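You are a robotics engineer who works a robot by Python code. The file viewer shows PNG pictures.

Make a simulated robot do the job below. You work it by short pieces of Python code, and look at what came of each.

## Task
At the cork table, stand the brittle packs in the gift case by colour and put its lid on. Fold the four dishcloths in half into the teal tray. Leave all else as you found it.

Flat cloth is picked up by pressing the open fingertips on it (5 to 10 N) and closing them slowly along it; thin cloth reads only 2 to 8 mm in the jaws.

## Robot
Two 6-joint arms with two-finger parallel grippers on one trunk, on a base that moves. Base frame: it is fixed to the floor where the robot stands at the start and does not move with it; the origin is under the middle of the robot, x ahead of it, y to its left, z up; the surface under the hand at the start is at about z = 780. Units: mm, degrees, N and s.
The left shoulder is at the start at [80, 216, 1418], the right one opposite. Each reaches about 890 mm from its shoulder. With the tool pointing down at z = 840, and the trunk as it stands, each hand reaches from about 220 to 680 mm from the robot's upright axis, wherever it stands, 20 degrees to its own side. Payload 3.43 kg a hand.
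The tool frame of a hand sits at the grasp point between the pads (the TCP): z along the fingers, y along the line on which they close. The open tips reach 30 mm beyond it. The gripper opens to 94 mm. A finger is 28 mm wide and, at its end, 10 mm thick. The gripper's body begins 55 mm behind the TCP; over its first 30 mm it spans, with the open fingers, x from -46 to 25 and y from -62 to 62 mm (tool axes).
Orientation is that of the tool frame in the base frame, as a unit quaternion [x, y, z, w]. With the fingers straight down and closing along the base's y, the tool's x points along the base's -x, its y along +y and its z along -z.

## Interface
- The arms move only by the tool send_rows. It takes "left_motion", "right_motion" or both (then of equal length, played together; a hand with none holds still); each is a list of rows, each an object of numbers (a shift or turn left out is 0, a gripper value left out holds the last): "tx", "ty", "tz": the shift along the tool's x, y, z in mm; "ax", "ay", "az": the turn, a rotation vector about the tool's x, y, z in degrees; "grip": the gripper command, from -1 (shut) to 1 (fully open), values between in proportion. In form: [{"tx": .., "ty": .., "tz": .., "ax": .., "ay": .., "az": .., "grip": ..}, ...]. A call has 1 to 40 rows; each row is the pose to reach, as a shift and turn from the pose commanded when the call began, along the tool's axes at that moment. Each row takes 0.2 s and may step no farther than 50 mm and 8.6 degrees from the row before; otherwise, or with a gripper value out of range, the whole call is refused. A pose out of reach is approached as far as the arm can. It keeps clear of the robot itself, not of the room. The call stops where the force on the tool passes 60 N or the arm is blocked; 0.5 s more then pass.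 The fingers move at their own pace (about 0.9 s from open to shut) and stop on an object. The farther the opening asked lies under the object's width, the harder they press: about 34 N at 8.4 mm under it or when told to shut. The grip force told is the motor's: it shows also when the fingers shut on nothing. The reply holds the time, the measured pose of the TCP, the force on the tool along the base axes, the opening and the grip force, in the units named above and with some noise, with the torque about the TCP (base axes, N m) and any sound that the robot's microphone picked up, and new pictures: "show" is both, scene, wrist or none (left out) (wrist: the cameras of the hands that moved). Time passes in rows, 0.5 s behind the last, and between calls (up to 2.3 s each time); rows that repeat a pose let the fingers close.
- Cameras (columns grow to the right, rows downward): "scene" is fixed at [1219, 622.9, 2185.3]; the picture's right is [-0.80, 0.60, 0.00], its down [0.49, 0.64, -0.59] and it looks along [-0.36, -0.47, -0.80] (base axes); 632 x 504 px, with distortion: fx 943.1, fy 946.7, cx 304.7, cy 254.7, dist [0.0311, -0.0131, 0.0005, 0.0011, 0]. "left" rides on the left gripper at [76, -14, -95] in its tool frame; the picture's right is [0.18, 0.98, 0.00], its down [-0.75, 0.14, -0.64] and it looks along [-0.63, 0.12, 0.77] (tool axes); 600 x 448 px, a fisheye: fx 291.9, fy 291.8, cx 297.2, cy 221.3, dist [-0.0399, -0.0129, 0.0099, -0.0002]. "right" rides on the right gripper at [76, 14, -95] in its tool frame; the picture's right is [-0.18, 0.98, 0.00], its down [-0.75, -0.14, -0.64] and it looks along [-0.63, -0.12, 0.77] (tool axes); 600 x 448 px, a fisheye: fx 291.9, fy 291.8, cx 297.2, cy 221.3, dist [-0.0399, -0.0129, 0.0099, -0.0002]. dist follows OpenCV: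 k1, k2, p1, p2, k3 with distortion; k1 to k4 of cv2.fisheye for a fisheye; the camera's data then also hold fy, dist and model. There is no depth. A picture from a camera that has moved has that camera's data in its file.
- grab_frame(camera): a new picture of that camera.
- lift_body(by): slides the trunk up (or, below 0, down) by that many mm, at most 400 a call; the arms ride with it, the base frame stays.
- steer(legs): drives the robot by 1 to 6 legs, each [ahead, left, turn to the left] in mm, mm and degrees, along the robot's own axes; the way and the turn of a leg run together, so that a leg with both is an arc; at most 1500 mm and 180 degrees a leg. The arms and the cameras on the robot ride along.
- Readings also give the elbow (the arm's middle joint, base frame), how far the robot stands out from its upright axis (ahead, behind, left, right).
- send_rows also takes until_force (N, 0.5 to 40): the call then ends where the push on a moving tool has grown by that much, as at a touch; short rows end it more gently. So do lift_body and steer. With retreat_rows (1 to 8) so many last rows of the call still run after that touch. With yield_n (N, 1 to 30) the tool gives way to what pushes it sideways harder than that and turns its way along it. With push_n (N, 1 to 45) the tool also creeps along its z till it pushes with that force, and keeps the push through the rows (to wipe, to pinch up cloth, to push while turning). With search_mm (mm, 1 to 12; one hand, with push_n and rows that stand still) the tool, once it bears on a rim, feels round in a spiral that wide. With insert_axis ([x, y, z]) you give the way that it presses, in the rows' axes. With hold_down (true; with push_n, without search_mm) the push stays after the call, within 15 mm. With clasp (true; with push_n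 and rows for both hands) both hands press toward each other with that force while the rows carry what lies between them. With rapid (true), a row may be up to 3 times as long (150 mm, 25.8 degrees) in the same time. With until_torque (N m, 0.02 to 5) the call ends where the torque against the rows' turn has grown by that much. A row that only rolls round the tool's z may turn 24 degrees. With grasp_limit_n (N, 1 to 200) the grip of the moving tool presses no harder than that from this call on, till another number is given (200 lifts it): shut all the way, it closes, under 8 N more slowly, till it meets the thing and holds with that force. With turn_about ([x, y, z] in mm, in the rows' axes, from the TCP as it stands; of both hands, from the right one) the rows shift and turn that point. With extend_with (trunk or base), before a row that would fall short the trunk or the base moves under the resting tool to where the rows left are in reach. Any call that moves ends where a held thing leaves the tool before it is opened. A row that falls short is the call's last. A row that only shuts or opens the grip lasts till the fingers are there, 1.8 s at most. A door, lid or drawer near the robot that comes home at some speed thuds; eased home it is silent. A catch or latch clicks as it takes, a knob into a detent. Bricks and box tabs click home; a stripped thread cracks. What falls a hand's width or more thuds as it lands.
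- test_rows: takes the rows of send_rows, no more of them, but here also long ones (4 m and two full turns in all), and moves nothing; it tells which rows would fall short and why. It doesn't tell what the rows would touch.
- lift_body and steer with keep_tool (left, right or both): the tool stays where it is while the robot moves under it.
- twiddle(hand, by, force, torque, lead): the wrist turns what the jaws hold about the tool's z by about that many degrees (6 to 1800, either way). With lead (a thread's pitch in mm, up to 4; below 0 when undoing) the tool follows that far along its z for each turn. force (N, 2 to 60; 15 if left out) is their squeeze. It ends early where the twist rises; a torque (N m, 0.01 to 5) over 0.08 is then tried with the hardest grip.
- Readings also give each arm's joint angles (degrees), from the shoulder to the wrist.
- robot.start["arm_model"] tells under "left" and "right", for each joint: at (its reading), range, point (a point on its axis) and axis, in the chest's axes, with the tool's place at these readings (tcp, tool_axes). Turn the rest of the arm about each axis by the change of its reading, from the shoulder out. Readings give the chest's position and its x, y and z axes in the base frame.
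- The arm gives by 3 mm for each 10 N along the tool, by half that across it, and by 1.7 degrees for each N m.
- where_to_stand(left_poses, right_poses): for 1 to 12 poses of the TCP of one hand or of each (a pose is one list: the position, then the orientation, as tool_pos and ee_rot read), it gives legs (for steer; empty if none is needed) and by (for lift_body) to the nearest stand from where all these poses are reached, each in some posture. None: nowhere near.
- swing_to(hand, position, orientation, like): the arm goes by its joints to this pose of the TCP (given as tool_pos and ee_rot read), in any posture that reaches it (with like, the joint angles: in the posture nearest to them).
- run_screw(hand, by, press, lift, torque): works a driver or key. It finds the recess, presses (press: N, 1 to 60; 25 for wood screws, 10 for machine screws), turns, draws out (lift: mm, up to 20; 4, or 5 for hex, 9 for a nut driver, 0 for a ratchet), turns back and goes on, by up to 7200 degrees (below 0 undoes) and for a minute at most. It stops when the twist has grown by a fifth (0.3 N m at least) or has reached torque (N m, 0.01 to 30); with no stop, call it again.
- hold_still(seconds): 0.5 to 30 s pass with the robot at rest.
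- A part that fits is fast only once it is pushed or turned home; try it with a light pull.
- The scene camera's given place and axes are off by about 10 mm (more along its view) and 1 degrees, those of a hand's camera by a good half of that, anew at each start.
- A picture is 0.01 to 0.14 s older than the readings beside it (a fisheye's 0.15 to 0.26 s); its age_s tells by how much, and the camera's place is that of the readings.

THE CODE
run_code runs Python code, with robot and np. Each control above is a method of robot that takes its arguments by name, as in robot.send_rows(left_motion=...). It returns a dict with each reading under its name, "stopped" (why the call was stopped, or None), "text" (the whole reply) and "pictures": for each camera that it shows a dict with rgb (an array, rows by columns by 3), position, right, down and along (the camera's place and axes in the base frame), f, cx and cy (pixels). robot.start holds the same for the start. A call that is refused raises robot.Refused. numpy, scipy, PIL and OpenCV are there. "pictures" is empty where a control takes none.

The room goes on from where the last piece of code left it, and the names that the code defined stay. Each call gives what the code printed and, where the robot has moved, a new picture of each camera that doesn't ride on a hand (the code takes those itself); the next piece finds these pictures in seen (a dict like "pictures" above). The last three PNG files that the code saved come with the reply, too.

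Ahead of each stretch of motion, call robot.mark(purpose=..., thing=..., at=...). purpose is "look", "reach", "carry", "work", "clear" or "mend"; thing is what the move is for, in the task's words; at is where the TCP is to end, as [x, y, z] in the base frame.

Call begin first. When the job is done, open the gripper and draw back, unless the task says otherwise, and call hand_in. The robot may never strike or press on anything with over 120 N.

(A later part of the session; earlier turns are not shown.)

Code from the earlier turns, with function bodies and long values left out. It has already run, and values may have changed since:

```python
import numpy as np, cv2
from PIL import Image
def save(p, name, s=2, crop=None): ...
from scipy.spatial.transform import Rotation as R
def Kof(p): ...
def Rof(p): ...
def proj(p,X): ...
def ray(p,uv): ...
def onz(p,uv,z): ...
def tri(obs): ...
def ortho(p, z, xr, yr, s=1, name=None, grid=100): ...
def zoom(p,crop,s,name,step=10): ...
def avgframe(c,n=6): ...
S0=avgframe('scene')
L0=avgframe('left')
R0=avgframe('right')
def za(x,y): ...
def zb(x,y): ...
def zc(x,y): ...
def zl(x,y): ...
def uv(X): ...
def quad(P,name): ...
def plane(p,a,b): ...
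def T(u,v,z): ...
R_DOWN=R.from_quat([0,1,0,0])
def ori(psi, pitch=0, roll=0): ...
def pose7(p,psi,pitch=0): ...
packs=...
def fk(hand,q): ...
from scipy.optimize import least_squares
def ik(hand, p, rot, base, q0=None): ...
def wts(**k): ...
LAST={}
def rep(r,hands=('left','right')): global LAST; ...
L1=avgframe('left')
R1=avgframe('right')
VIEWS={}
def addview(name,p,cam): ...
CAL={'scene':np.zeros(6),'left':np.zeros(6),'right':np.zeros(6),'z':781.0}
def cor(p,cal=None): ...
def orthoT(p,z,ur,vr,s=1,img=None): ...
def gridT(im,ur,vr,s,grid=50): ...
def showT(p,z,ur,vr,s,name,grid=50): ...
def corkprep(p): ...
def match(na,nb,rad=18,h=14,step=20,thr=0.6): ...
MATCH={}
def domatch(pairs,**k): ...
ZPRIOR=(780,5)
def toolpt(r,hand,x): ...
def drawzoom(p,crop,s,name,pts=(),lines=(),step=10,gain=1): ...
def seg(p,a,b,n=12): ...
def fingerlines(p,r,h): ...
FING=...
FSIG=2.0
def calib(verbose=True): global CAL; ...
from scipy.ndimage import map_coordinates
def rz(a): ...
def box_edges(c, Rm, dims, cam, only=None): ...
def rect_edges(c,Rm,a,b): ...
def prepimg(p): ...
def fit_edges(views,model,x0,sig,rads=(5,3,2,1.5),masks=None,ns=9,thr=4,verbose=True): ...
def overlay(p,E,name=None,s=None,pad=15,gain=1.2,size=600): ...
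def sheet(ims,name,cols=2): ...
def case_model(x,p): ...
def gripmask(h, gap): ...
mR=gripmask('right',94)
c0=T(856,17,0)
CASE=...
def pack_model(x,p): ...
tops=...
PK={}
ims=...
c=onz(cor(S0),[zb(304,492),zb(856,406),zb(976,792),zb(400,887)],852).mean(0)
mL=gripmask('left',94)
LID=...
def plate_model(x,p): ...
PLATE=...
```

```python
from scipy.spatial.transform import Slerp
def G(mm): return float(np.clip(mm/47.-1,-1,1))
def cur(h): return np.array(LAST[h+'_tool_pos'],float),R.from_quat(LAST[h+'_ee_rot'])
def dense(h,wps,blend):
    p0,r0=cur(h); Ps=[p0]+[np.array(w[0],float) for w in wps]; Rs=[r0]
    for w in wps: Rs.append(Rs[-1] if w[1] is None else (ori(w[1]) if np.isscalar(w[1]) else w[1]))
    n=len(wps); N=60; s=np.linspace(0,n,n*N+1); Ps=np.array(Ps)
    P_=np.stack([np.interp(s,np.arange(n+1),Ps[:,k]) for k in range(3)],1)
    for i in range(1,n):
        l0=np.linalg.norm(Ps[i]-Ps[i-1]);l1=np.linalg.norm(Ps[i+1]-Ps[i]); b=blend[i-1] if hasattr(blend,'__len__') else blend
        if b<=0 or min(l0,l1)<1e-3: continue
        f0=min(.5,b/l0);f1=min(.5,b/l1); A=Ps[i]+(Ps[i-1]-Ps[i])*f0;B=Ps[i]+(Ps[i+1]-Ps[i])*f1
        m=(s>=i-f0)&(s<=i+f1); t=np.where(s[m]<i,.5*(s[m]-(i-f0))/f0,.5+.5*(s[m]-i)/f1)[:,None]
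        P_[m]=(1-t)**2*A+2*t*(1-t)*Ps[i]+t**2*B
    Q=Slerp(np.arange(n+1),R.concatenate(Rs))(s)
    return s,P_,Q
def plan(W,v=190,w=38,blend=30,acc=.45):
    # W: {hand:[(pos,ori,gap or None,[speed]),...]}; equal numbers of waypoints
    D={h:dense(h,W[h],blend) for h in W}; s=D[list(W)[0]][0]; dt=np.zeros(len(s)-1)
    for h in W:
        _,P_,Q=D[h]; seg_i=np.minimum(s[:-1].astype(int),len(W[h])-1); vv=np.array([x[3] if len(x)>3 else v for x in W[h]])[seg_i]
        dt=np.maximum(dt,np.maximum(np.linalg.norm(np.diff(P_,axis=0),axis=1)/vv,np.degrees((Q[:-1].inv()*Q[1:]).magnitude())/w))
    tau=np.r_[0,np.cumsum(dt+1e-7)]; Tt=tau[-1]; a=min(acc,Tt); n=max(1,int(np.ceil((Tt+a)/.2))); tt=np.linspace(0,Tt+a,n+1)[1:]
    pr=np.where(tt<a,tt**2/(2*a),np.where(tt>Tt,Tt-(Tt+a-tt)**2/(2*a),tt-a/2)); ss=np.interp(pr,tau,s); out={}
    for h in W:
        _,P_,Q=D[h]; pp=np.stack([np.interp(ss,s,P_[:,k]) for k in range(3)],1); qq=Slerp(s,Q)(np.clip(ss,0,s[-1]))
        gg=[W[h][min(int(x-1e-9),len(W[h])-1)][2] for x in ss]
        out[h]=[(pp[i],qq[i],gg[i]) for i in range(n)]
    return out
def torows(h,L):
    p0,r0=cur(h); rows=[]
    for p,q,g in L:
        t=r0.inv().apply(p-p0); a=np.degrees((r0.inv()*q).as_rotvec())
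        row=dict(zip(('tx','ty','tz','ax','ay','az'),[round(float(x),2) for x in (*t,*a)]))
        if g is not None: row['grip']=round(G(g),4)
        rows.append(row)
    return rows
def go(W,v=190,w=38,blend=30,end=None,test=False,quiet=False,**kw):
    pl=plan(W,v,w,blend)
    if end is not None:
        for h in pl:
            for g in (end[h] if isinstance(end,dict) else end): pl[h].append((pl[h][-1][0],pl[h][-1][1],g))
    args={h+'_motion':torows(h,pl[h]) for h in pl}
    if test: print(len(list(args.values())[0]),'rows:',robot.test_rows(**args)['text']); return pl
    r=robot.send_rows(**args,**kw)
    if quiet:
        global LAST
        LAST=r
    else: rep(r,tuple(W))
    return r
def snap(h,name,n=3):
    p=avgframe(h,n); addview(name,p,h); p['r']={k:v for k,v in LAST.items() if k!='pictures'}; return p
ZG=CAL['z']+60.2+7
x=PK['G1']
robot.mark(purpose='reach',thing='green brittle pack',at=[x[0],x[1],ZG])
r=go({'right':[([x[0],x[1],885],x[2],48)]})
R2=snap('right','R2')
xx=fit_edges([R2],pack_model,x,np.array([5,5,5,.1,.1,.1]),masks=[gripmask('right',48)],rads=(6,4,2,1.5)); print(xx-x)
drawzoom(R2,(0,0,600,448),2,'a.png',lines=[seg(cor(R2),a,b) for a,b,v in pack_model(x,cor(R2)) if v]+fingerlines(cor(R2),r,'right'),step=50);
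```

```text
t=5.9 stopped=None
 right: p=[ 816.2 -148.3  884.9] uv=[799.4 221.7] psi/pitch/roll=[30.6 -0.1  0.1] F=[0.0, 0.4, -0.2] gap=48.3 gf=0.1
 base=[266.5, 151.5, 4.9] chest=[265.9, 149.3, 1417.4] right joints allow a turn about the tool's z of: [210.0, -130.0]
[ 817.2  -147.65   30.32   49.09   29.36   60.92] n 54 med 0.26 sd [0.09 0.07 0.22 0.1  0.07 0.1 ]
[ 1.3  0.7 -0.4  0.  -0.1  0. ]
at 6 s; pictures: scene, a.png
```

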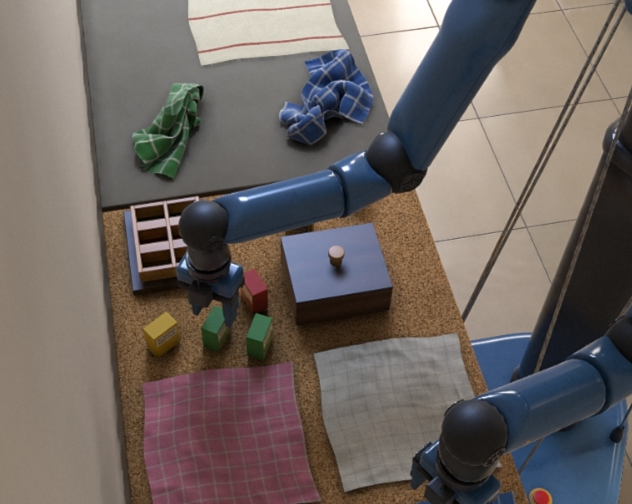

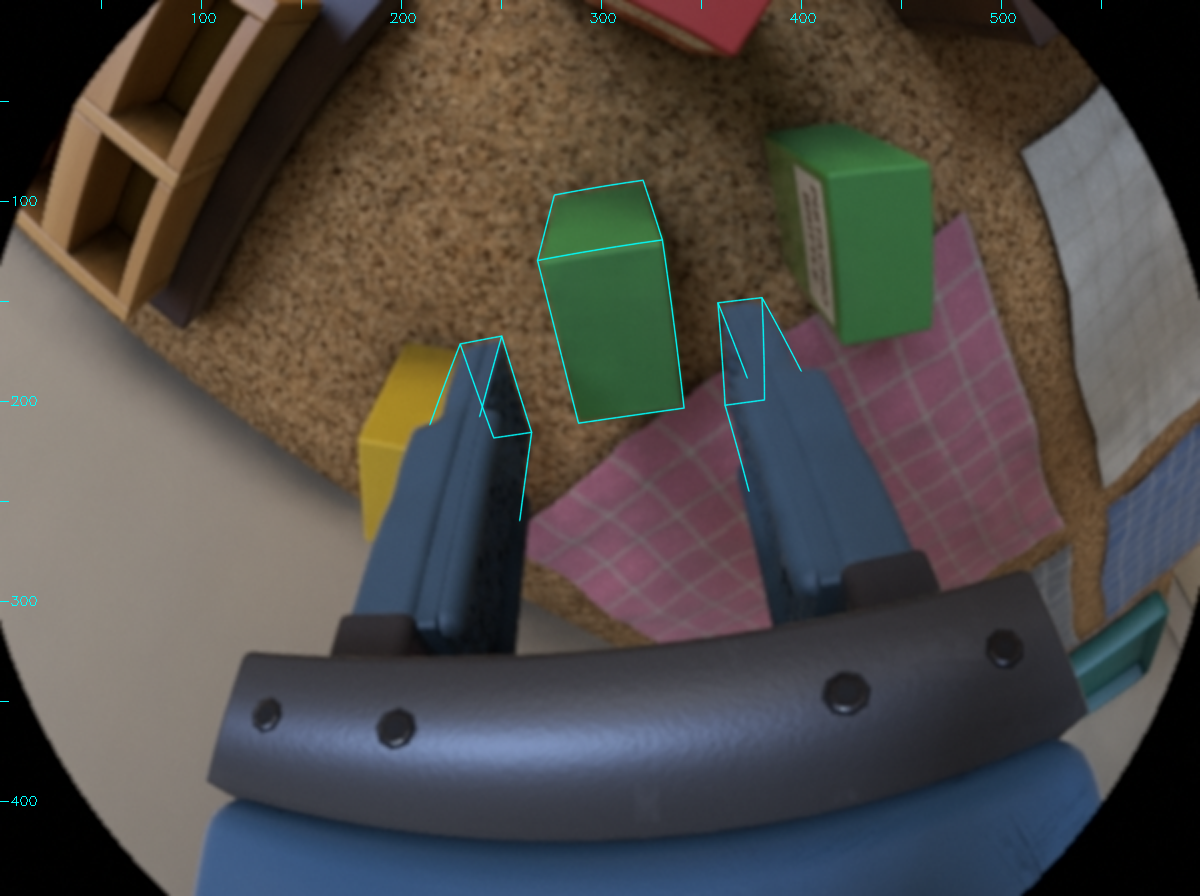

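```python
domatch([('R1','R2'),('S0','R2')],thr=.55,rad=5,step=12); calib()
G1=fit_edges([S0,R1,R2],pack_model,x,np.array([5,5,5,1,1,1]),masks=[None,mR,gripmask('right',48)],rads=(3,2,1.5))
CASE=fit_edges([S0,R1],case_model,CASE,np.array([10,10,3,10,3,3,3,3,5,5.]),masks=[None,mR],rads=(2,1.5,1.2))
ZG=CAL['z']+60.2+7
r=go({'right':[([G1[0],G1[1],ZG],G1[2],None,110)]},end=[0],grasp_limit_n=7)
R3=snap('right','R3'); save(R3,'a.png')
```

```text
R1 R2 117 [-1.2 -0.9] [0.3 0.5] 0.91
S0 R2 86 [-1.  -0.6] [0.3 0.4] 0.84
scene [-2.25  0.58 20.03  0.05 -0.18  0.95] +- [1.68 1.65 1.76 0.05 0.06 0.05]
left [-3.48 -4.8   0.76 -0.01 -0.13  0.49] +- [0.49 0.48 0.97 0.08 0.08 0.08]
right [-5.89 -4.29 11.13 -0.22 -0.02  0.34] +- [0.47 0.46 0.99 0.06 0.06 0.07]
z [779.16] +- [0.93]
rms 0.46032742239050767 finger [-1.23 -1.2   0.81  1.18 -2.66 -1.32 -1.99  1.58  1.28 -0.41  0.62  1.01 -0.28 -0.87 -2.52  1.07]
[ 816.05 -148.01   30.37   48.71   29.26   60.39] n 179 med 0.25 sd [0.08 0.06 0.17 0.15 0.09 0.17]
[ 776.95 -359.18  -25.04  824.25   52.69   32.88   59.21   52.19  126.11  152.33] n 484 med 0.13 sd [0.05 0.11 0.05 0.14 0.09 0.1  0.09 0.07 0.24 0.26]
t=8.8 stopped=None
 right: p=[ 816.8 -148.4  845.9] uv=[800.  221.9] psi/pitch/roll=[30.7 -0.1 -0.2] F=[-0.3, 0.8, 0.3] gap=29.4 gf=7.7
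 base=[266.5, 151.5, 4.9] chest=[266.0, 149.3, 1417.4] right joints allow a turn about the tool's z of: [210.0, -130.0]
at 9 s; pictures: scene, a.png
```

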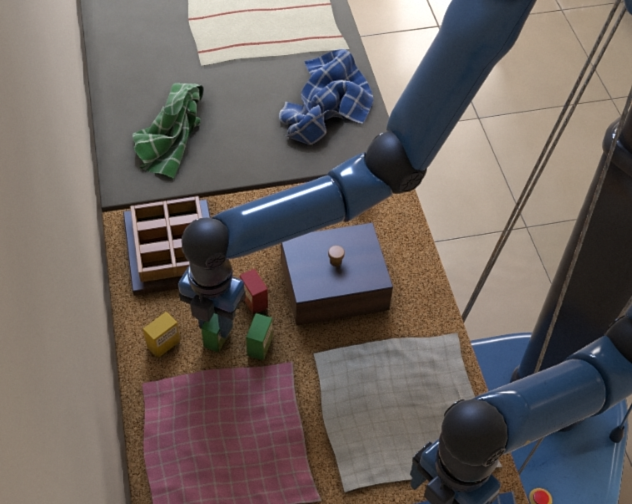

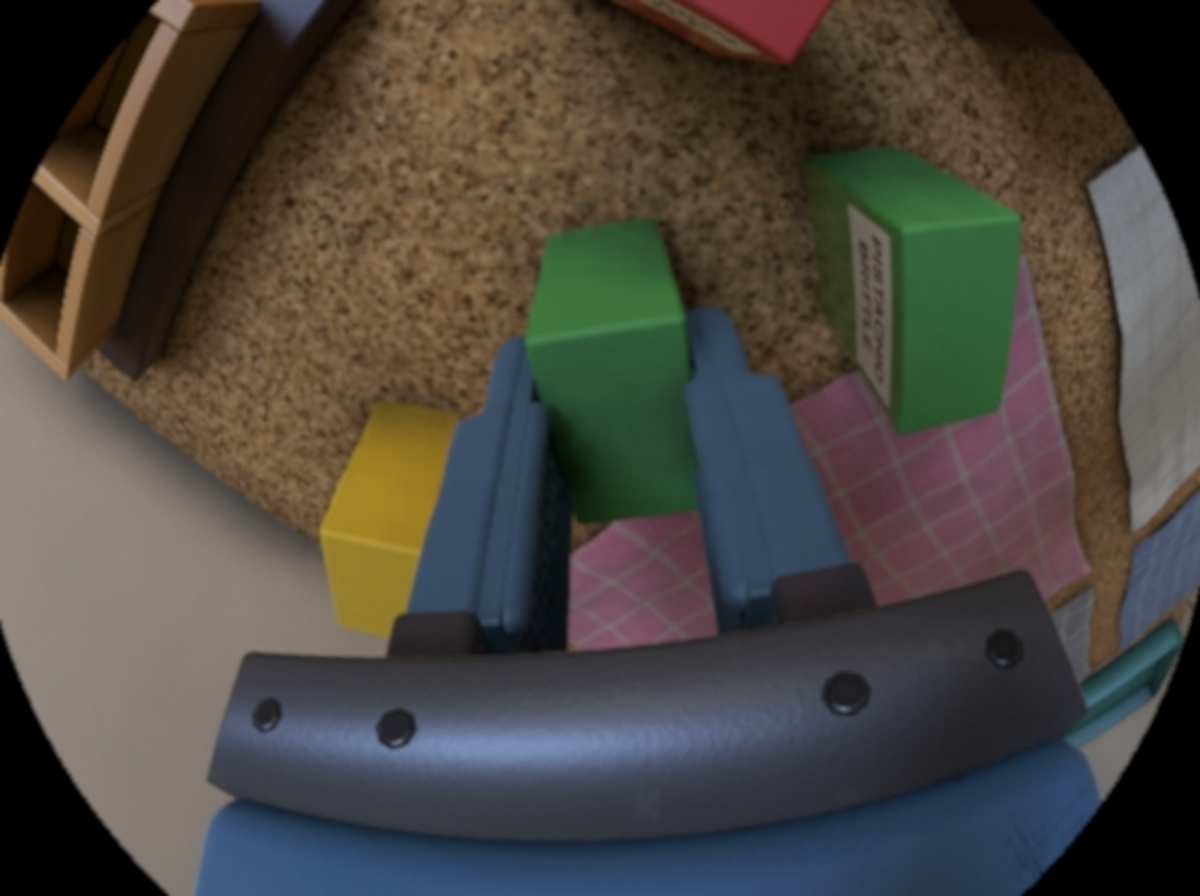

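```python
def slot(i,j): return np.array([CASE[0],CASE[1],0])+rz(CASE[2])@np.array([i*CASE[6]/2,j*CASE[7],0])
def held_model_f(r,h='right'):
    p0=np.array(r[h+'_tool_pos']);Rt=R.from_quat(r[h+'_ee_rot'])
    def m(x,p): return box_edges(p0+Rt.apply(x[:3]),(Rt*R.from_rotvec(np.radians(x[3:6]))).as_matrix(),[48.7,29.2,60.2],p['position'])
    return m
def heldmask():
    m=gripmask('right',29.4).astype(np.uint8); 
    return m>0
def checkhover(name,i,j,img='a.png'):
    global HELD
    p=snap('right',name); r=p['r']; hm=held_model_f(r)
    HELD=fit_edges([p],hm,[0,0,37,0,0,0],np.array([3,1,2,1,3,1.]),masks=[heldmask()],rads=(5,3,2,1.5),ns=13)
    m=gripmask('right',29.4).astype(np.uint8); q=cor(p)
    E=hm(HELD,q); cv2.fillConvexPoly(m,cv2.convexHull(proj(q,[e[k] for e in E for k in(0,1)]).astype(np.int32)),1)
    for (ii,jj) in PLACED:
        E2=box_edges(slot(ii,jj)+[0,0,ZFLOOR+30],rz(CASE[2]),[53,33,60],q['position']); pts=proj(q,[e[k] for e in E2 for k in(0,1)]); pts=pts[pts[:,0]>-500]
        if len(pts)>2: cv2.fillConvexPoly(m,cv2.convexHull(pts.astype(np.int32)),1)
    m=cv2.dilate(m,np.ones((7,7),np.uint8))
    c=fit_edges([p],case_model,CASE,np.array([3,3,1,1,.05,.05,.05,.05,.05,.05]),masks=[m>0],rads=(5,3,2,1.5),thr=2.5)
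    sl=np.array([c[0],c[1],0])+rz(c[2])@np.array([i*c[6]/2,j*c[7],0])
    Rt=R.from_quat(r['right_ee_rot']); Rp=Rt*R.from_rotvec(np.radians(HELD[3:])); cen=toolpt(r,'right',HELD[:3]); bot=cen+Rp.apply([0,0,30.1])
    e=(Rp*R_DOWN.inv()).as_euler('ZYX',degrees=True)
    d=sl-bot; print('case shift',c[:4]-CASE[:4],'slot-bottom (case axes)',(rz(c[2]).T@d)[:2],'bottom z',round(bot[2],1),'pack ypr',e)
    drawzoom(p,(100,0,520,330),2.8,img,lines=[seg(q,a,b) for a,b,v in case_model(c,q)+E if v],step=50)
    return d[:2],c[2]-e[0],bot[2]
PLACED=[];ZFLOOR=792.5
s_=slot(1,-1); p0,_=cur('right')
robot.mark(purpose='carry',thing='green brittle pack',at=[s_[0],s_[1],859])
r=go({'right':[([p0[0],p0[1],922],None,None),([s_[0],s_[1],922],CASE[2],None),([s_[0],s_[1],899],None,None,100)]},blend=[28,15])
D=checkhover('R4',1,-1)
```

```text
t=11.7 stopped=None
 right: p=[ 780.6 -418.8  899. ] uv=[885.1 -37.3] psi/pitch/roll=[-25.4  -0.3   0.3] F=[-1.1, 0.5, 1.3] gap=29.2 gf=7.8
 base=[266.5, 151.5, 4.9] chest=[266.2, 149.5, 1417.4] right joints allow a turn about the tool's z of: [180.0, -150.0]
[ 0.52  0.19 37.09  0.02 -0.66 -0.11] n 55 med 0.11 sd [0.1  0.16 0.16 0.25 0.09 0.37]
[ 779.54 -357.7   -24.92  820.57   52.78   32.88   59.16   52.15  126.11  152.32] n 187 med 0.19 sd [0.06 0.04 0.04 0.12 0.04 0.04 0.04 0.04 0.05 0.05]
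case shift [ 2.6  1.5  0.1 -3.7] slot-bottom (case axes) [3.4 2.3] bottom z 831.8 pack ypr [-25.3  -0.4   0.3]
at 12 s; pictures: scene, a.png
```

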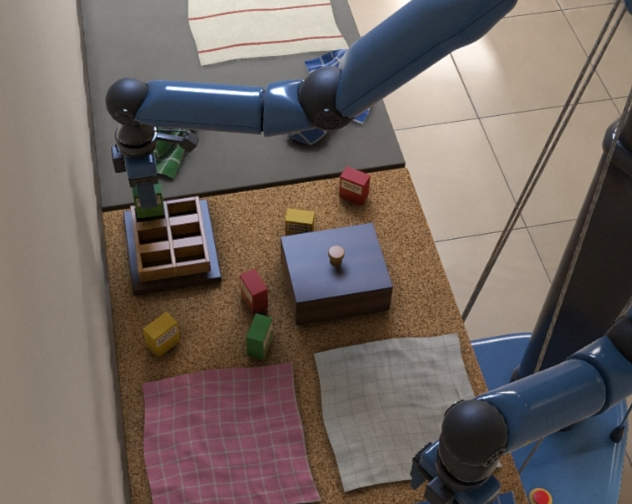

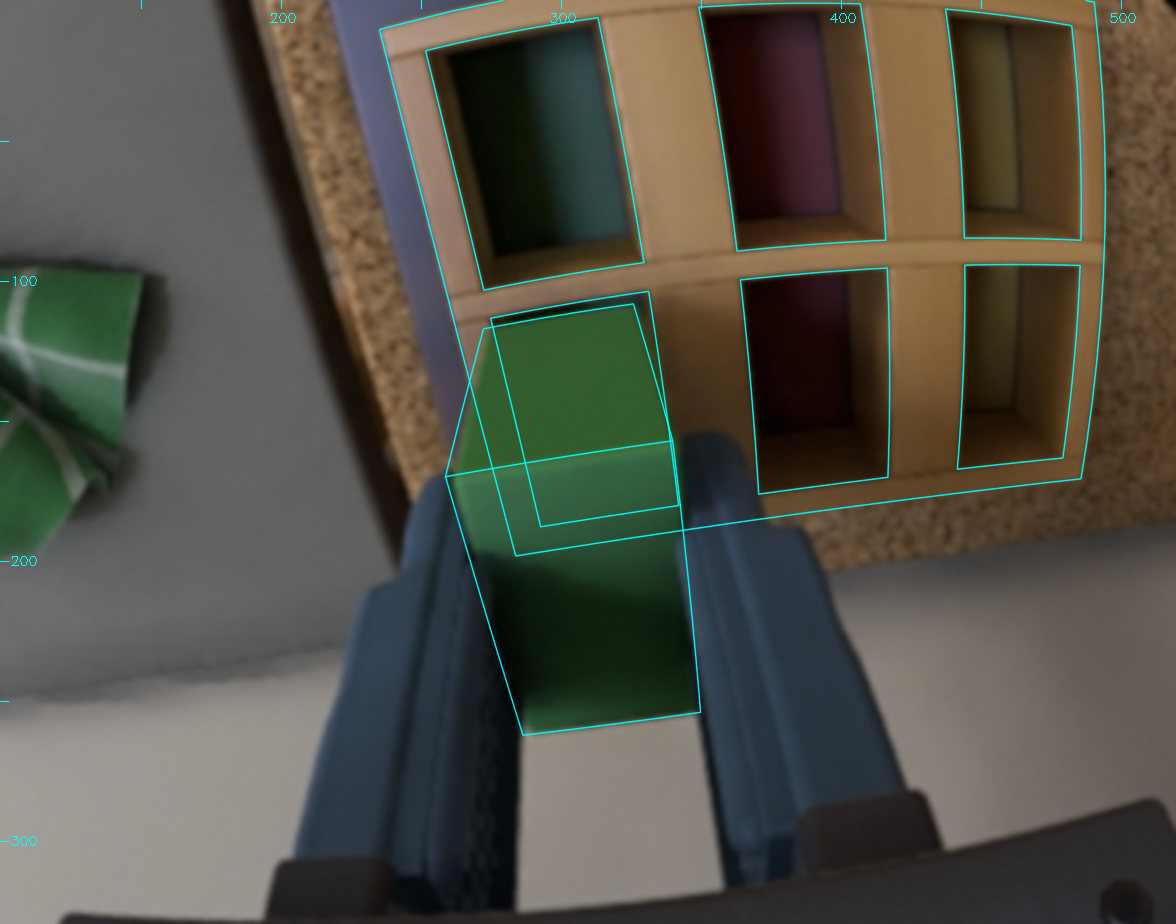

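```python
r=robot.grab_frame(camera='right'); print(r['text'][:600]); print(r.keys(), r['pictures']['right']['age_s'], r['pictures']['right']['position'], VIEWS['R4']['position'])
D=checkhover('R4',1,-1)
```

```text
taken
dict_keys(['stopped', 'text', 'taken', 'pictures']) 0.253 [ 718.8 -373.1  994.4] [ 718.8 -373.1  994.4]
[ 0.53  0.11 37.07 -0.06 -0.66 -0.06] n 53 med 0.11 sd [0.1  0.17 0.16 0.26 0.09 0.38]
[ 779.54 -357.7   -24.92  820.58   52.78   32.88   59.16   52.15  126.11  152.32] n 187 med 0.19 sd [0.06 0.04 0.04 0.12 0.04 0.04 0.04 0.04 0.05 0.05]
case shift [ 2.6  1.5  0.1 -3.7] slot-bottom (case axes) [3.4 2.3] bottom z 831.8 pack ypr [-25.3  -0.4   0.3]
at 12 s; pictures: a.png
```

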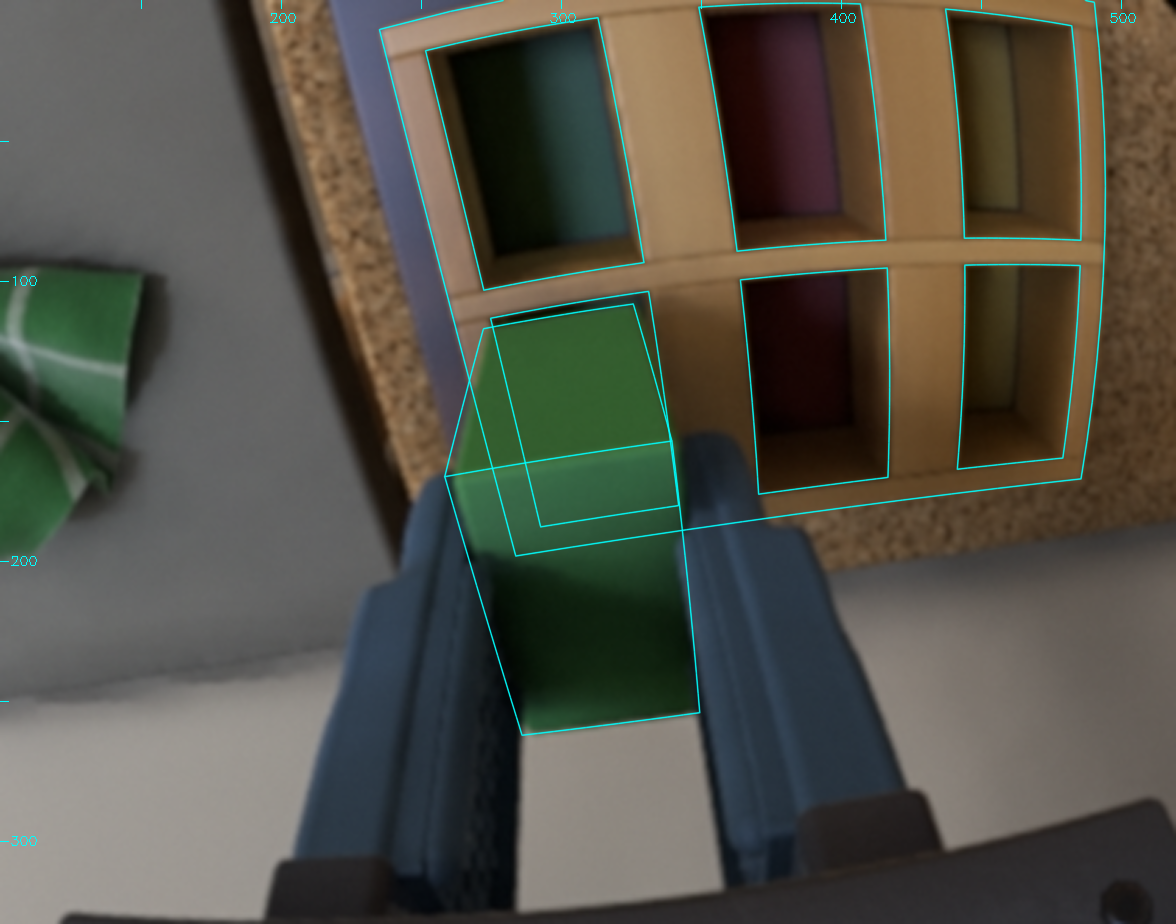

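```python
rep(robot.hold_still(seconds=0.5),('right',))
D=checkhover('R4',1,-1)
```

```text
t=12.2 stopped=None
 right: p=[ 780.5 -418.8  899.1] uv=[885.  -37.4] psi/pitch/roll=[-25.3  -0.3   0.3] F=[-1.2, 0.7, 1.1] gap=29.2 gf=8.3
 base=[266.5, 151.5, 4.9] chest=[266.1, 149.2, 1417.4] 
[ 0.38  1.45 37.2  -0.88 -0.7  -0.49] n 56 med 0.14 sd [0.1  0.15 0.16 0.28 0.09 0.37]
[ 778.6  -357.9   -24.99  824.1    52.78   32.89   59.18   52.16  126.11  152.33] n 180 med 0.19 sd [0.06 0.04 0.04 0.12 0.04 0.04 0.04 0.04 0.05 0.05]
case shift [ 1.6  1.3  0.  -0.2] slot-bottom (case axes) [ 2.5 -0. ] bottom z 831.8 pack ypr [-24.8  -0.4   1.2]
at 12 s; pictures: scene, a.png
```

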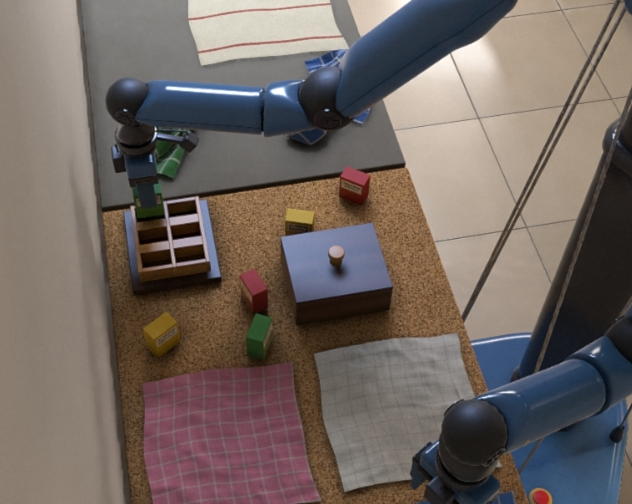

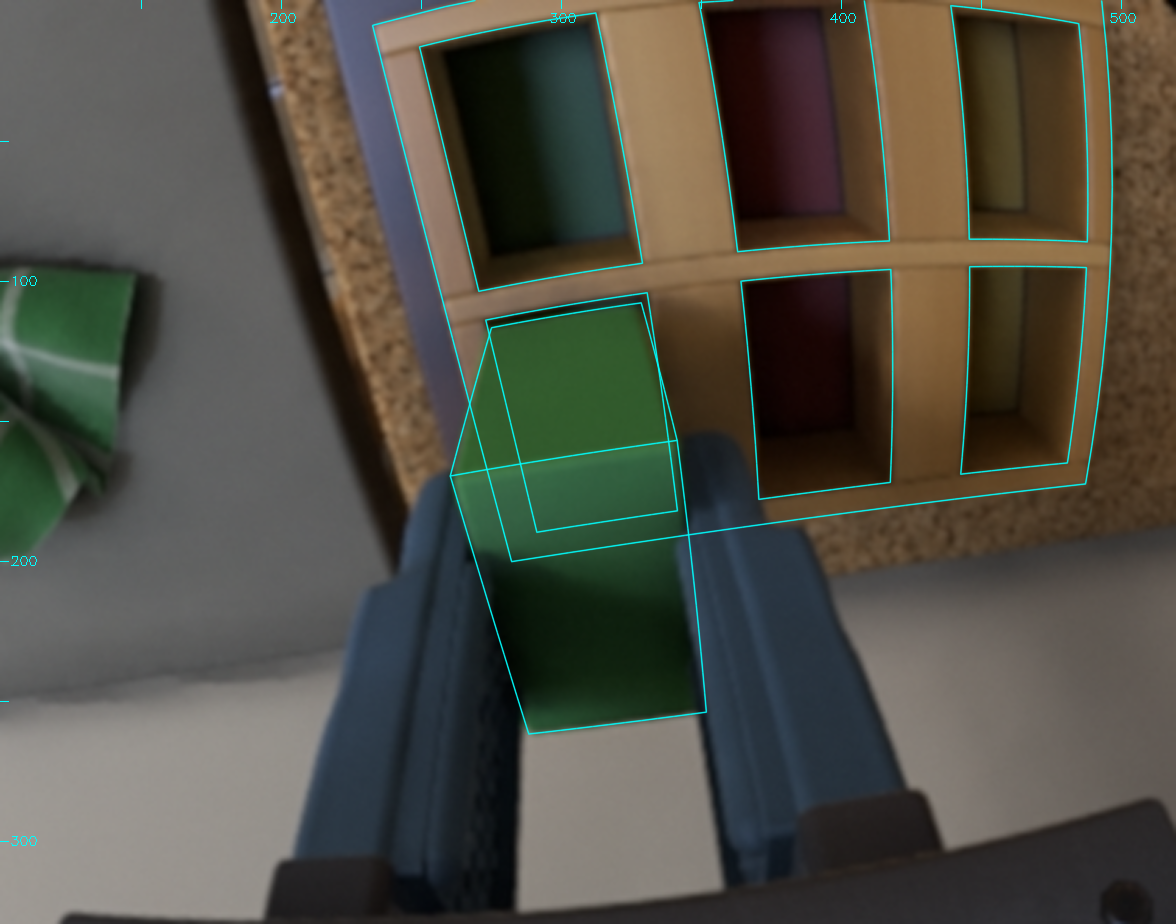

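```python
p=VIEWS['R4'];q=cor(p);hm=held_model_f(p['r'])
a=drawzoom(p,(245,90,365,190),5,None,gain=1.8)
b=drawzoom(p,(245,90,365,190),5,None,gain=1.8,lines=[seg(q,a_,b_) for a_,b_,v in hm(np.array([.4,.6,37.1,0,-.7,0]),q) if v])
p3=VIEWS['R3'];q3=cor(p3);hm3=held_model_f(p3['r'])
c=drawzoom(p3,(245,90,365,190),5,None,gain=1.3)
d=drawzoom(p3,(245,90,365,190),5,None,gain=1.3,lines=[seg(q3,a_,b_) for a_,b_,v in hm3(np.array([.4,.6,37.1,0,-.7,0]),q3) if v])
sheet([a,b,c,d],'a.png')
print(fit_edges([p3],hm3,[0,0.5,37,0,0,0],np.array([3,1,2,.5,3,.5]),masks=[heldmask()],rads=(3,2,1.5),ns=13))
```

```text
[-0.9   0.52 37.65 -0.01  0.73  0.18] n 60 med 0.13 sd [0.1  0.13 0.16 0.22 0.09 0.32]
[-0.9  0.5 37.7 -0.   0.7  0.2]
at 12 s; pictures: a.png
```

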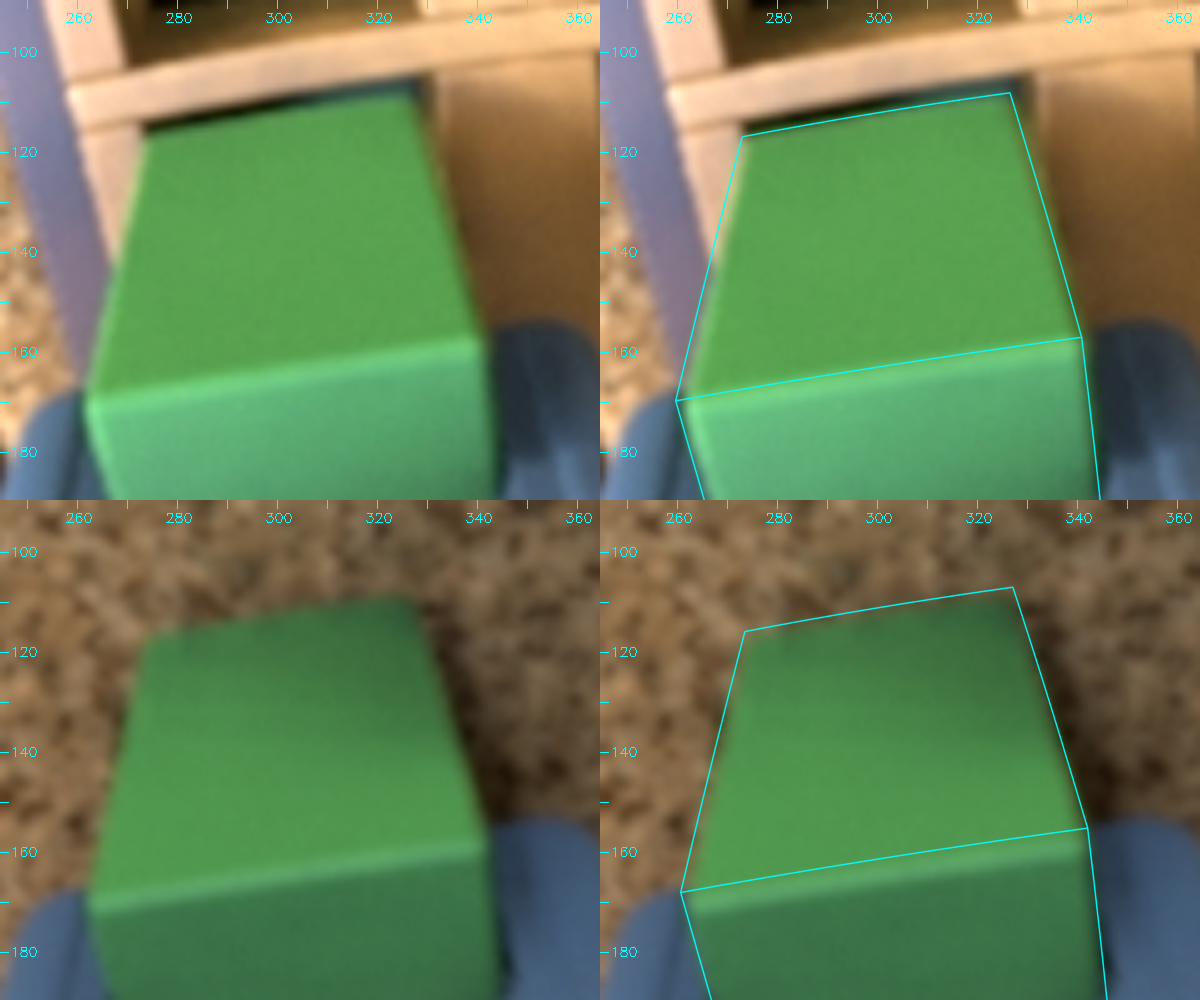

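```python
p0,r0=cur('right'); d=rz(CASE[2])@np.array([2.5,1.1,0])
r=go({'right':[(p0+d+[0,0,-3],-25,None,25),(p0+d+[0,0,-42],-25,None,25)]},blend=1,until_force=6)
R5=snap('right','R5'); save(R5,'a.png')
```

```text
t=15.0 stopped=stopped in row 11 (right hand): the force on the tool changed by as much as was asked; the commanded pose now lies on the row's line, as far along as the tool got
 right: p=[ 783.7 -418.9  861.7] uv=[887.9 -36.1] psi/pitch/roll=[-25.    0.3  -0.2] F=[-1.1, -0.5, 0.6] gap=29.4 gf=7.9
 base=[265.5, 149.2, 5.0] chest=[266.0, 149.3, 1417.4] right joints allow a turn about the tool's z of: [180.0, -150.0] | stopped in row 11 (right hand): the force on the tool changed by as much as was asked; the commanded pose now lies on the row's line, as far along as the tool got
at 15 s; pictures: scene, a.png
```

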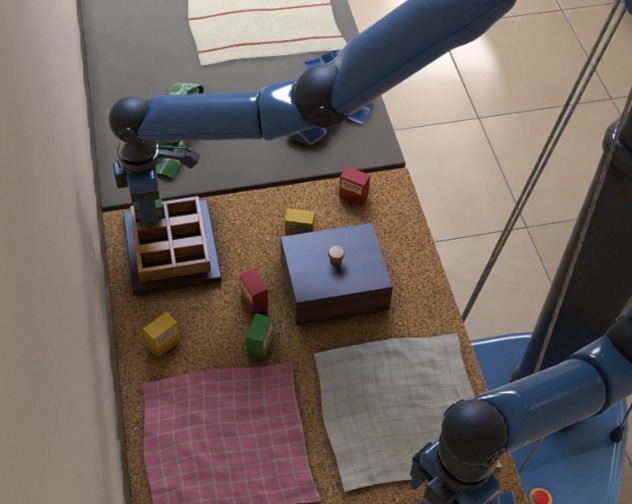

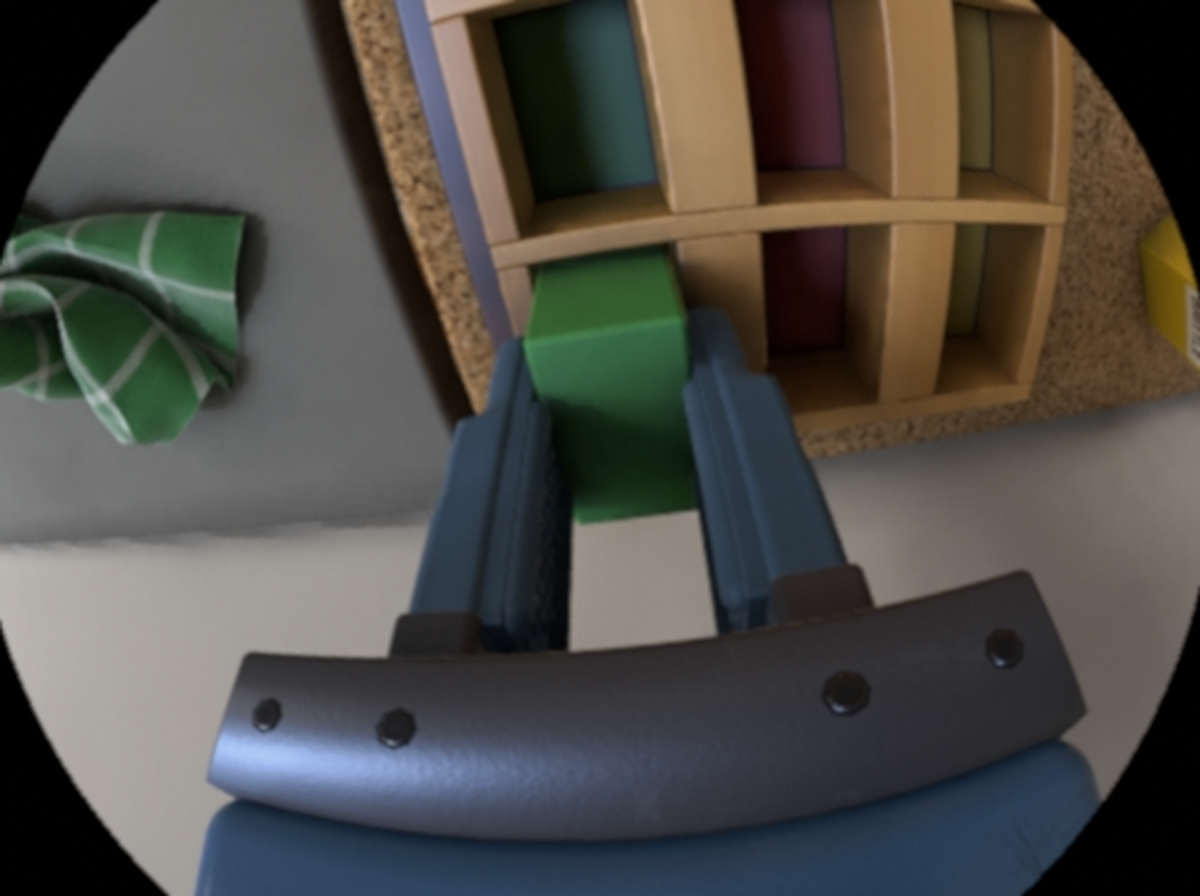

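```python
def go(W,v=190,w=38,blend=30,start=None,end=None,test=False,quiet=False,**kw):
    global LAST
    pl=plan(W,v,w,blend)
    for h in pl:
        if start is not None: pl[h]=[(*cur(h),g) for g in (start[h] if isinstance(start,dict) else start)]+pl[h]
        if end is not None: pl[h]+=[(pl[h][-1][0],pl[h][-1][1],g) for g in (end[h] if isinstance(end,dict) else end)]
    args={h+'_motion':torows(h,pl[h]) for h in pl}
    if test: print(len(list(args.values())[0]),'rows:',robot.test_rows(**args)['text']); return pl
    r=robot.send_rows(**args,**kw)
    if quiet: LAST=r
    else: rep(r,tuple(W))
    return r
NAME={'G':'green brittle pack','R':'red brittle pack','Y':'yellow brittle pack'}
def pick(k,name,psi=None,zt=905):
    x=PK[k]; p0,r0=cur('right'); psi=x[2] if psi is None else psi
    robot.mark(purpose='clear',thing='brittle pack in the gift case',at=[p0[0],p0[1],zt])
    robot.send_rows(right_motion=[{'grip':G(44)}])
    robot.mark(purpose='reach',thing=NAME[k[0]],at=[x[0],x[1],ZG])
    r=go({'right':[([p0[0],p0[1],zt+8],None,None,130),([x[0],x[1],zt],psi,48),([x[0],x[1],ZG],None,None,110)]},blend=[22,28],end=[None,0],grasp_limit_n=7)
    p=snap('right',name); save(p,'a.png',1.5); return p
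MATCH.pop(('R1','R2'));MATCH.pop(('S0','R2'))
PLACED.append((1,-1))
pick('G2','R6');
```

```text
t=21.5 stopped=None
 right: p=[764.7 -93.  846. ] uv=[729.  249.1] psi/pitch/roll=[36.1  0.1 -0. ] F=[-1.0, 0.2, 0.7] gap=29.4 gf=4.3
 base=[265.4, 149.3, 5.0] chest=[266.0, 149.3, 1417.4] right joints allow a turn about the tool's z of: [210.0, -130.0]
at 22 s; pictures: scene, a.png
```

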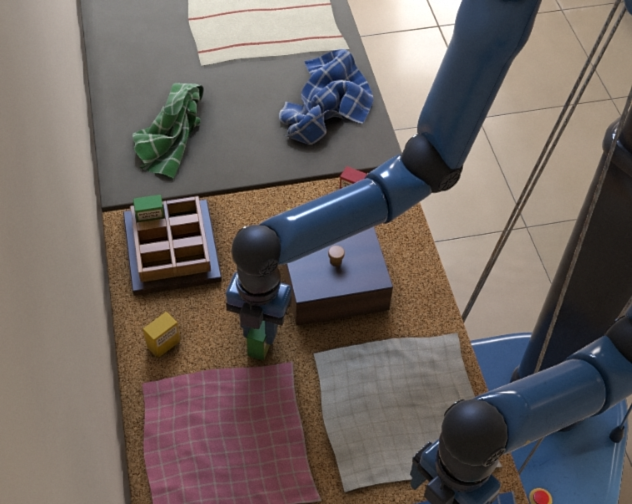

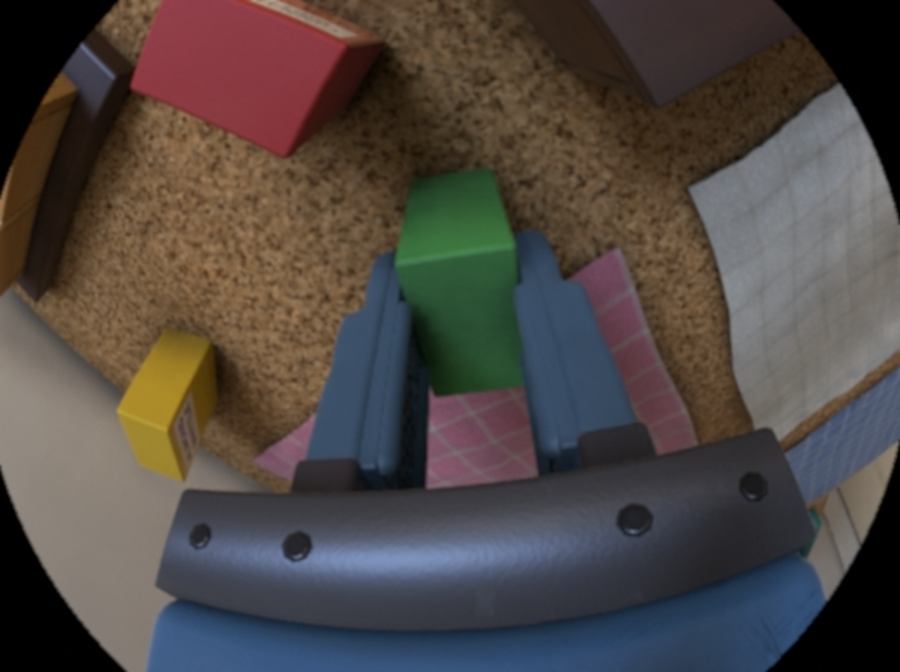

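```python
CAMR={'right':np.array([[-0.1847,0.9828,0.0005],[-0.7537,-0.1413,-0.6419],[-0.6308,-0.119,0.7668]]),'left':np.array([[0.1836,0.983,-0.0002],[-0.7542,0.1407,-0.6414],[-0.6305,0.1179,0.7672]])}
CAMP={'right':np.array([75.5,15.3,-94.9]),'left':np.array([75.6,-14.5,-95.])}
def toolfromcam(p):
    h=p['cam']; Rt=R.from_matrix(Rof(p).T@CAMR[h]); return p['position']-Rt.apply(CAMP[h]),Rt
def held_model_p(pic,dims=(48.0,28.4,59.6)):
    p0,Rt=toolfromcam(pic)
    def m(x,p): return box_edges(p0+Rt.apply(x[:3]),(Rt*R.from_rotvec(np.radians(x[3:6]))).as_matrix(),dims,p['position'])
    return m
def fitheld(p):
    return fit_edges([p],held_model_p(p),[0,.8,37.2,0,0,0],np.array([3,.3,.7,.2,.5,.2]),masks=[heldmask()],rads=(5,3,2,1.5),ns=13)
for n in ('R3','R4','R5','R6'): fitheld(VIEWS[n])
CASE2=CASE.copy(); CASE2[:3]=[778.6,-357.9,-25.0]
def slot(i,j,c=None):
    c=CASE2 if c is None else c
    return np.array([c[0],c[1],0])+rz(c[2])@np.array([i*c[6]/2,j*c[7],0])
def checkhover(name,i,j,img='a.png'):
    global HELD
    p=snap('right',name); hm=held_model_p(p); HELD=fitheld(p)
    m=gripmask('right',29.4).astype(np.uint8); q=cor(p)
    E=hm(HELD,q); cv2.fillConvexPoly(m,cv2.convexHull(proj(q,[e[k] for e in E for k in(0,1)]).astype(np.int32)),1)
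    for (ii,jj) in PLACED:
        E2=box_edges(slot(ii,jj)+[0,0,839],rz(CASE[2]),[53,33,31],q['position']); pts=proj(q,[e[k] for e in E2 for k in(0,1)]); pts=pts[pts[:,0]>-500]
        if len(pts)>2: cv2.fillConvexPoly(m,cv2.convexHull(pts.astype(np.int32)),1)
    m=cv2.dilate(m,np.ones((7,7),np.uint8))
    c=fit_edges([p],case_model,CASE2,np.array([3,3,1,1,.05,.05,.05,.05,.05,.05]),masks=[m>0],rads=(5,3,2,1.5),thr=2.5)
    sl=slot(i,j,c); p0,Rt=toolfromcam(p); Rp=Rt*R.from_rotvec(np.radians(HELD[3:])); bot=p0+Rt.apply(HELD[:3])+Rp.apply([0,0,30.1])
    e=(Rp*R_DOWN.inv()).as_euler('ZYX',degrees=True)
    d=sl-bot; print('case shift',c[:4]-CASE2[:4],'slot-bottom (case axes)',(rz(c[2]).T@d)[:2],'bottom z',round(bot[2],1),'pack ypr',e)
    drawzoom(p,(100,0,520,330),2.4,img,lines=[seg(q,a,b) for a,b,v in case_model(c,q)+E if v],step=50)
    return np.r_[d[:2],0],c[2]-e[0],bot[2]
def carry(k,gname,name,i,j,zt=932,via=None):
    hx=fitheld(VIEWS[gname]); p0,_=cur('right'); s_=slot(i,j)-ori(CASE2[2]).apply([hx[0],hx[1],0])
    robot.mark(purpose='carry',thing=NAME[k[0]],at=[s_[0],s_[1],861])
    W=[([p0[0],p0[1],zt],None,None,150)]+(via or [])+[([s_[0],s_[1],zt],CASE2[2],None),([s_[0],s_[1],900],None,None,80)]
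    go({'right':W},blend=[25]+[40]*len(via or [])+[12],end=[None,None])
    return checkhover(name,i,j)
D=carry('G2','R6','R7',-1,-1)
```

```text
[ 0.33  1.01 36.    0.05  0.64  0.11] n 61 med 0.24 sd [0.1  0.09 0.16 0.16 0.09 0.18]
[ 0.78  0.79 35.85 -0.04 -0.75 -0.1 ] n 63 med 0.21 sd [0.1  0.09 0.15 0.15 0.09 0.18]
[ 0.77  1.32 35.66  0.2  -0.66  0.13] n 52 med 0.11 sd [0.09 0.09 0.15 0.17 0.09 0.17]
[-0.87  0.96 35.58  0.24 -0.86 -0.03] n 60 med 0.13 sd [0.09 0.08 0.15 0.15 0.09 0.17]
[-0.87  0.96 35.58  0.24 -0.86 -0.03] n 60 med 0.13 sd [0.09 0.08 0.15 0.15 0.09 0.17]
t=25.0 stopped=None
 right: p=[ 730.5 -394.1  900.1] uv=[829.2 -36.9] psi/pitch/roll=[-24.8  -0.2  -0. ] F=[-0.8, 0.8, 0.6] gap=29.4 gf=4.7
 base=[265.4, 149.3, 5.0] chest=[266.2, 148.9, 1417.4] right joints allow a turn about the tool's z of: [190.0, -150.0]
[-0.76  0.81 35.55 -0.02 -0.59 -0.07] n 61 med 0.23 sd [0.1  0.09 0.15 0.16 0.09 0.18]
[ 778.77 -358.24  -25.01  824.02   52.73   32.87   59.2    52.16  126.11  152.33] n 137 med 0.13 sd [0.11 0.07 0.05 0.17 0.05 0.05 0.05 0.05 0.05 0.05]
case shift [ 0.2 -0.3 -0.  -0.2] slot-bottom (case axes) [-1.4 -0.3] bottom z 834.4 pack ypr [-24.7  -0.4   0. ]
at 25 s; pictures: scene, a.png
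```

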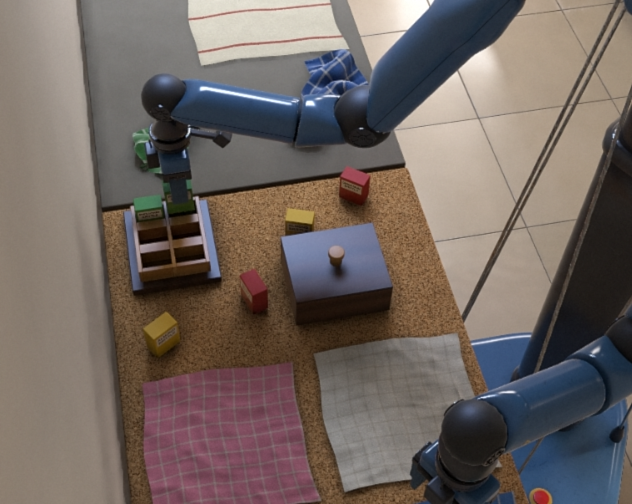

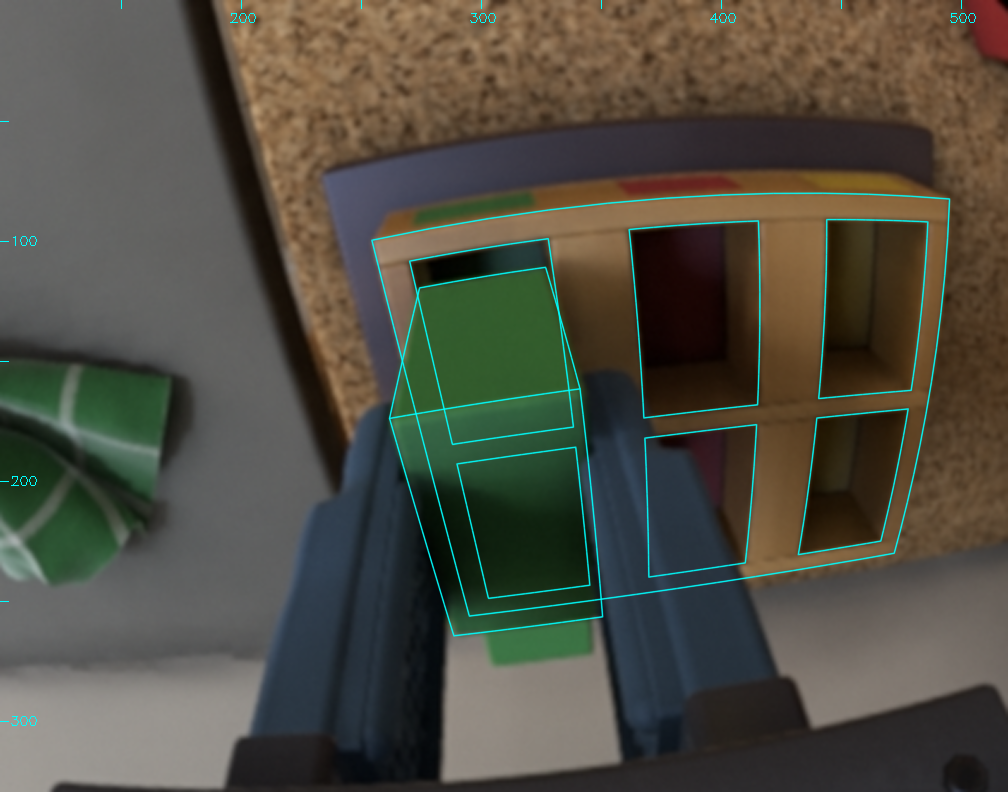

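```python
def insert(D,ij,zend=859):
    p0,r0=cur('right'); d=D[0]
    r=go({'right':[(p0+d+[0,0,-4],-25,None,25),([p0[0]+d[0],p0[1]+d[1],zend],-25,None,25)]},blend=1,until_force=6)
    ok=r['right_tool_pos'][2]<863.5
    if ok: PLACED.append(ij)
    return ok
ok=insert(D,(-1,-1))
if ok: pick('R1','R8')
```

```text
t=28.0 stopped=stopped in row 11 (right hand): the force on the tool changed by as much as was asked; the commanded pose now lies on the row's line, as far along as the tool got
 right: p=[ 729.2 -393.4  861.8] uv=[827.7 -36.8] psi/pitch/roll=[-24.8   0.   -0.1] F=[-1.0, 0.9, 3.5] gap=29.6 gf=4.8
 base=[265.4, 149.3, 5.0] chest=[265.8, 149.4, 1417.4] right joints allow a turn about the tool's z of: [190.0, -150.0] | stopped in row 11 (right hand): the force on the tool changed by as much as was asked; the commanded pose now lies on the row's line, as far along as the tool got
t=34.8 stopped=None
 right: p=[ 721.1 -173.5  846.6] uv=[724.7 157.6] psi/pitch/roll=[82.  -0.1 -0.1] F=[0.6, -1.0, 1.2] gap=29.4 gf=8.1
 base=[265.4, 149.2, 5.0] chest=[265.9, 149.4, 1417.4] right joints allow a turn about the tool's z of: [270.0, -70.0]
at 35 s; pictures: scene, a.png
```

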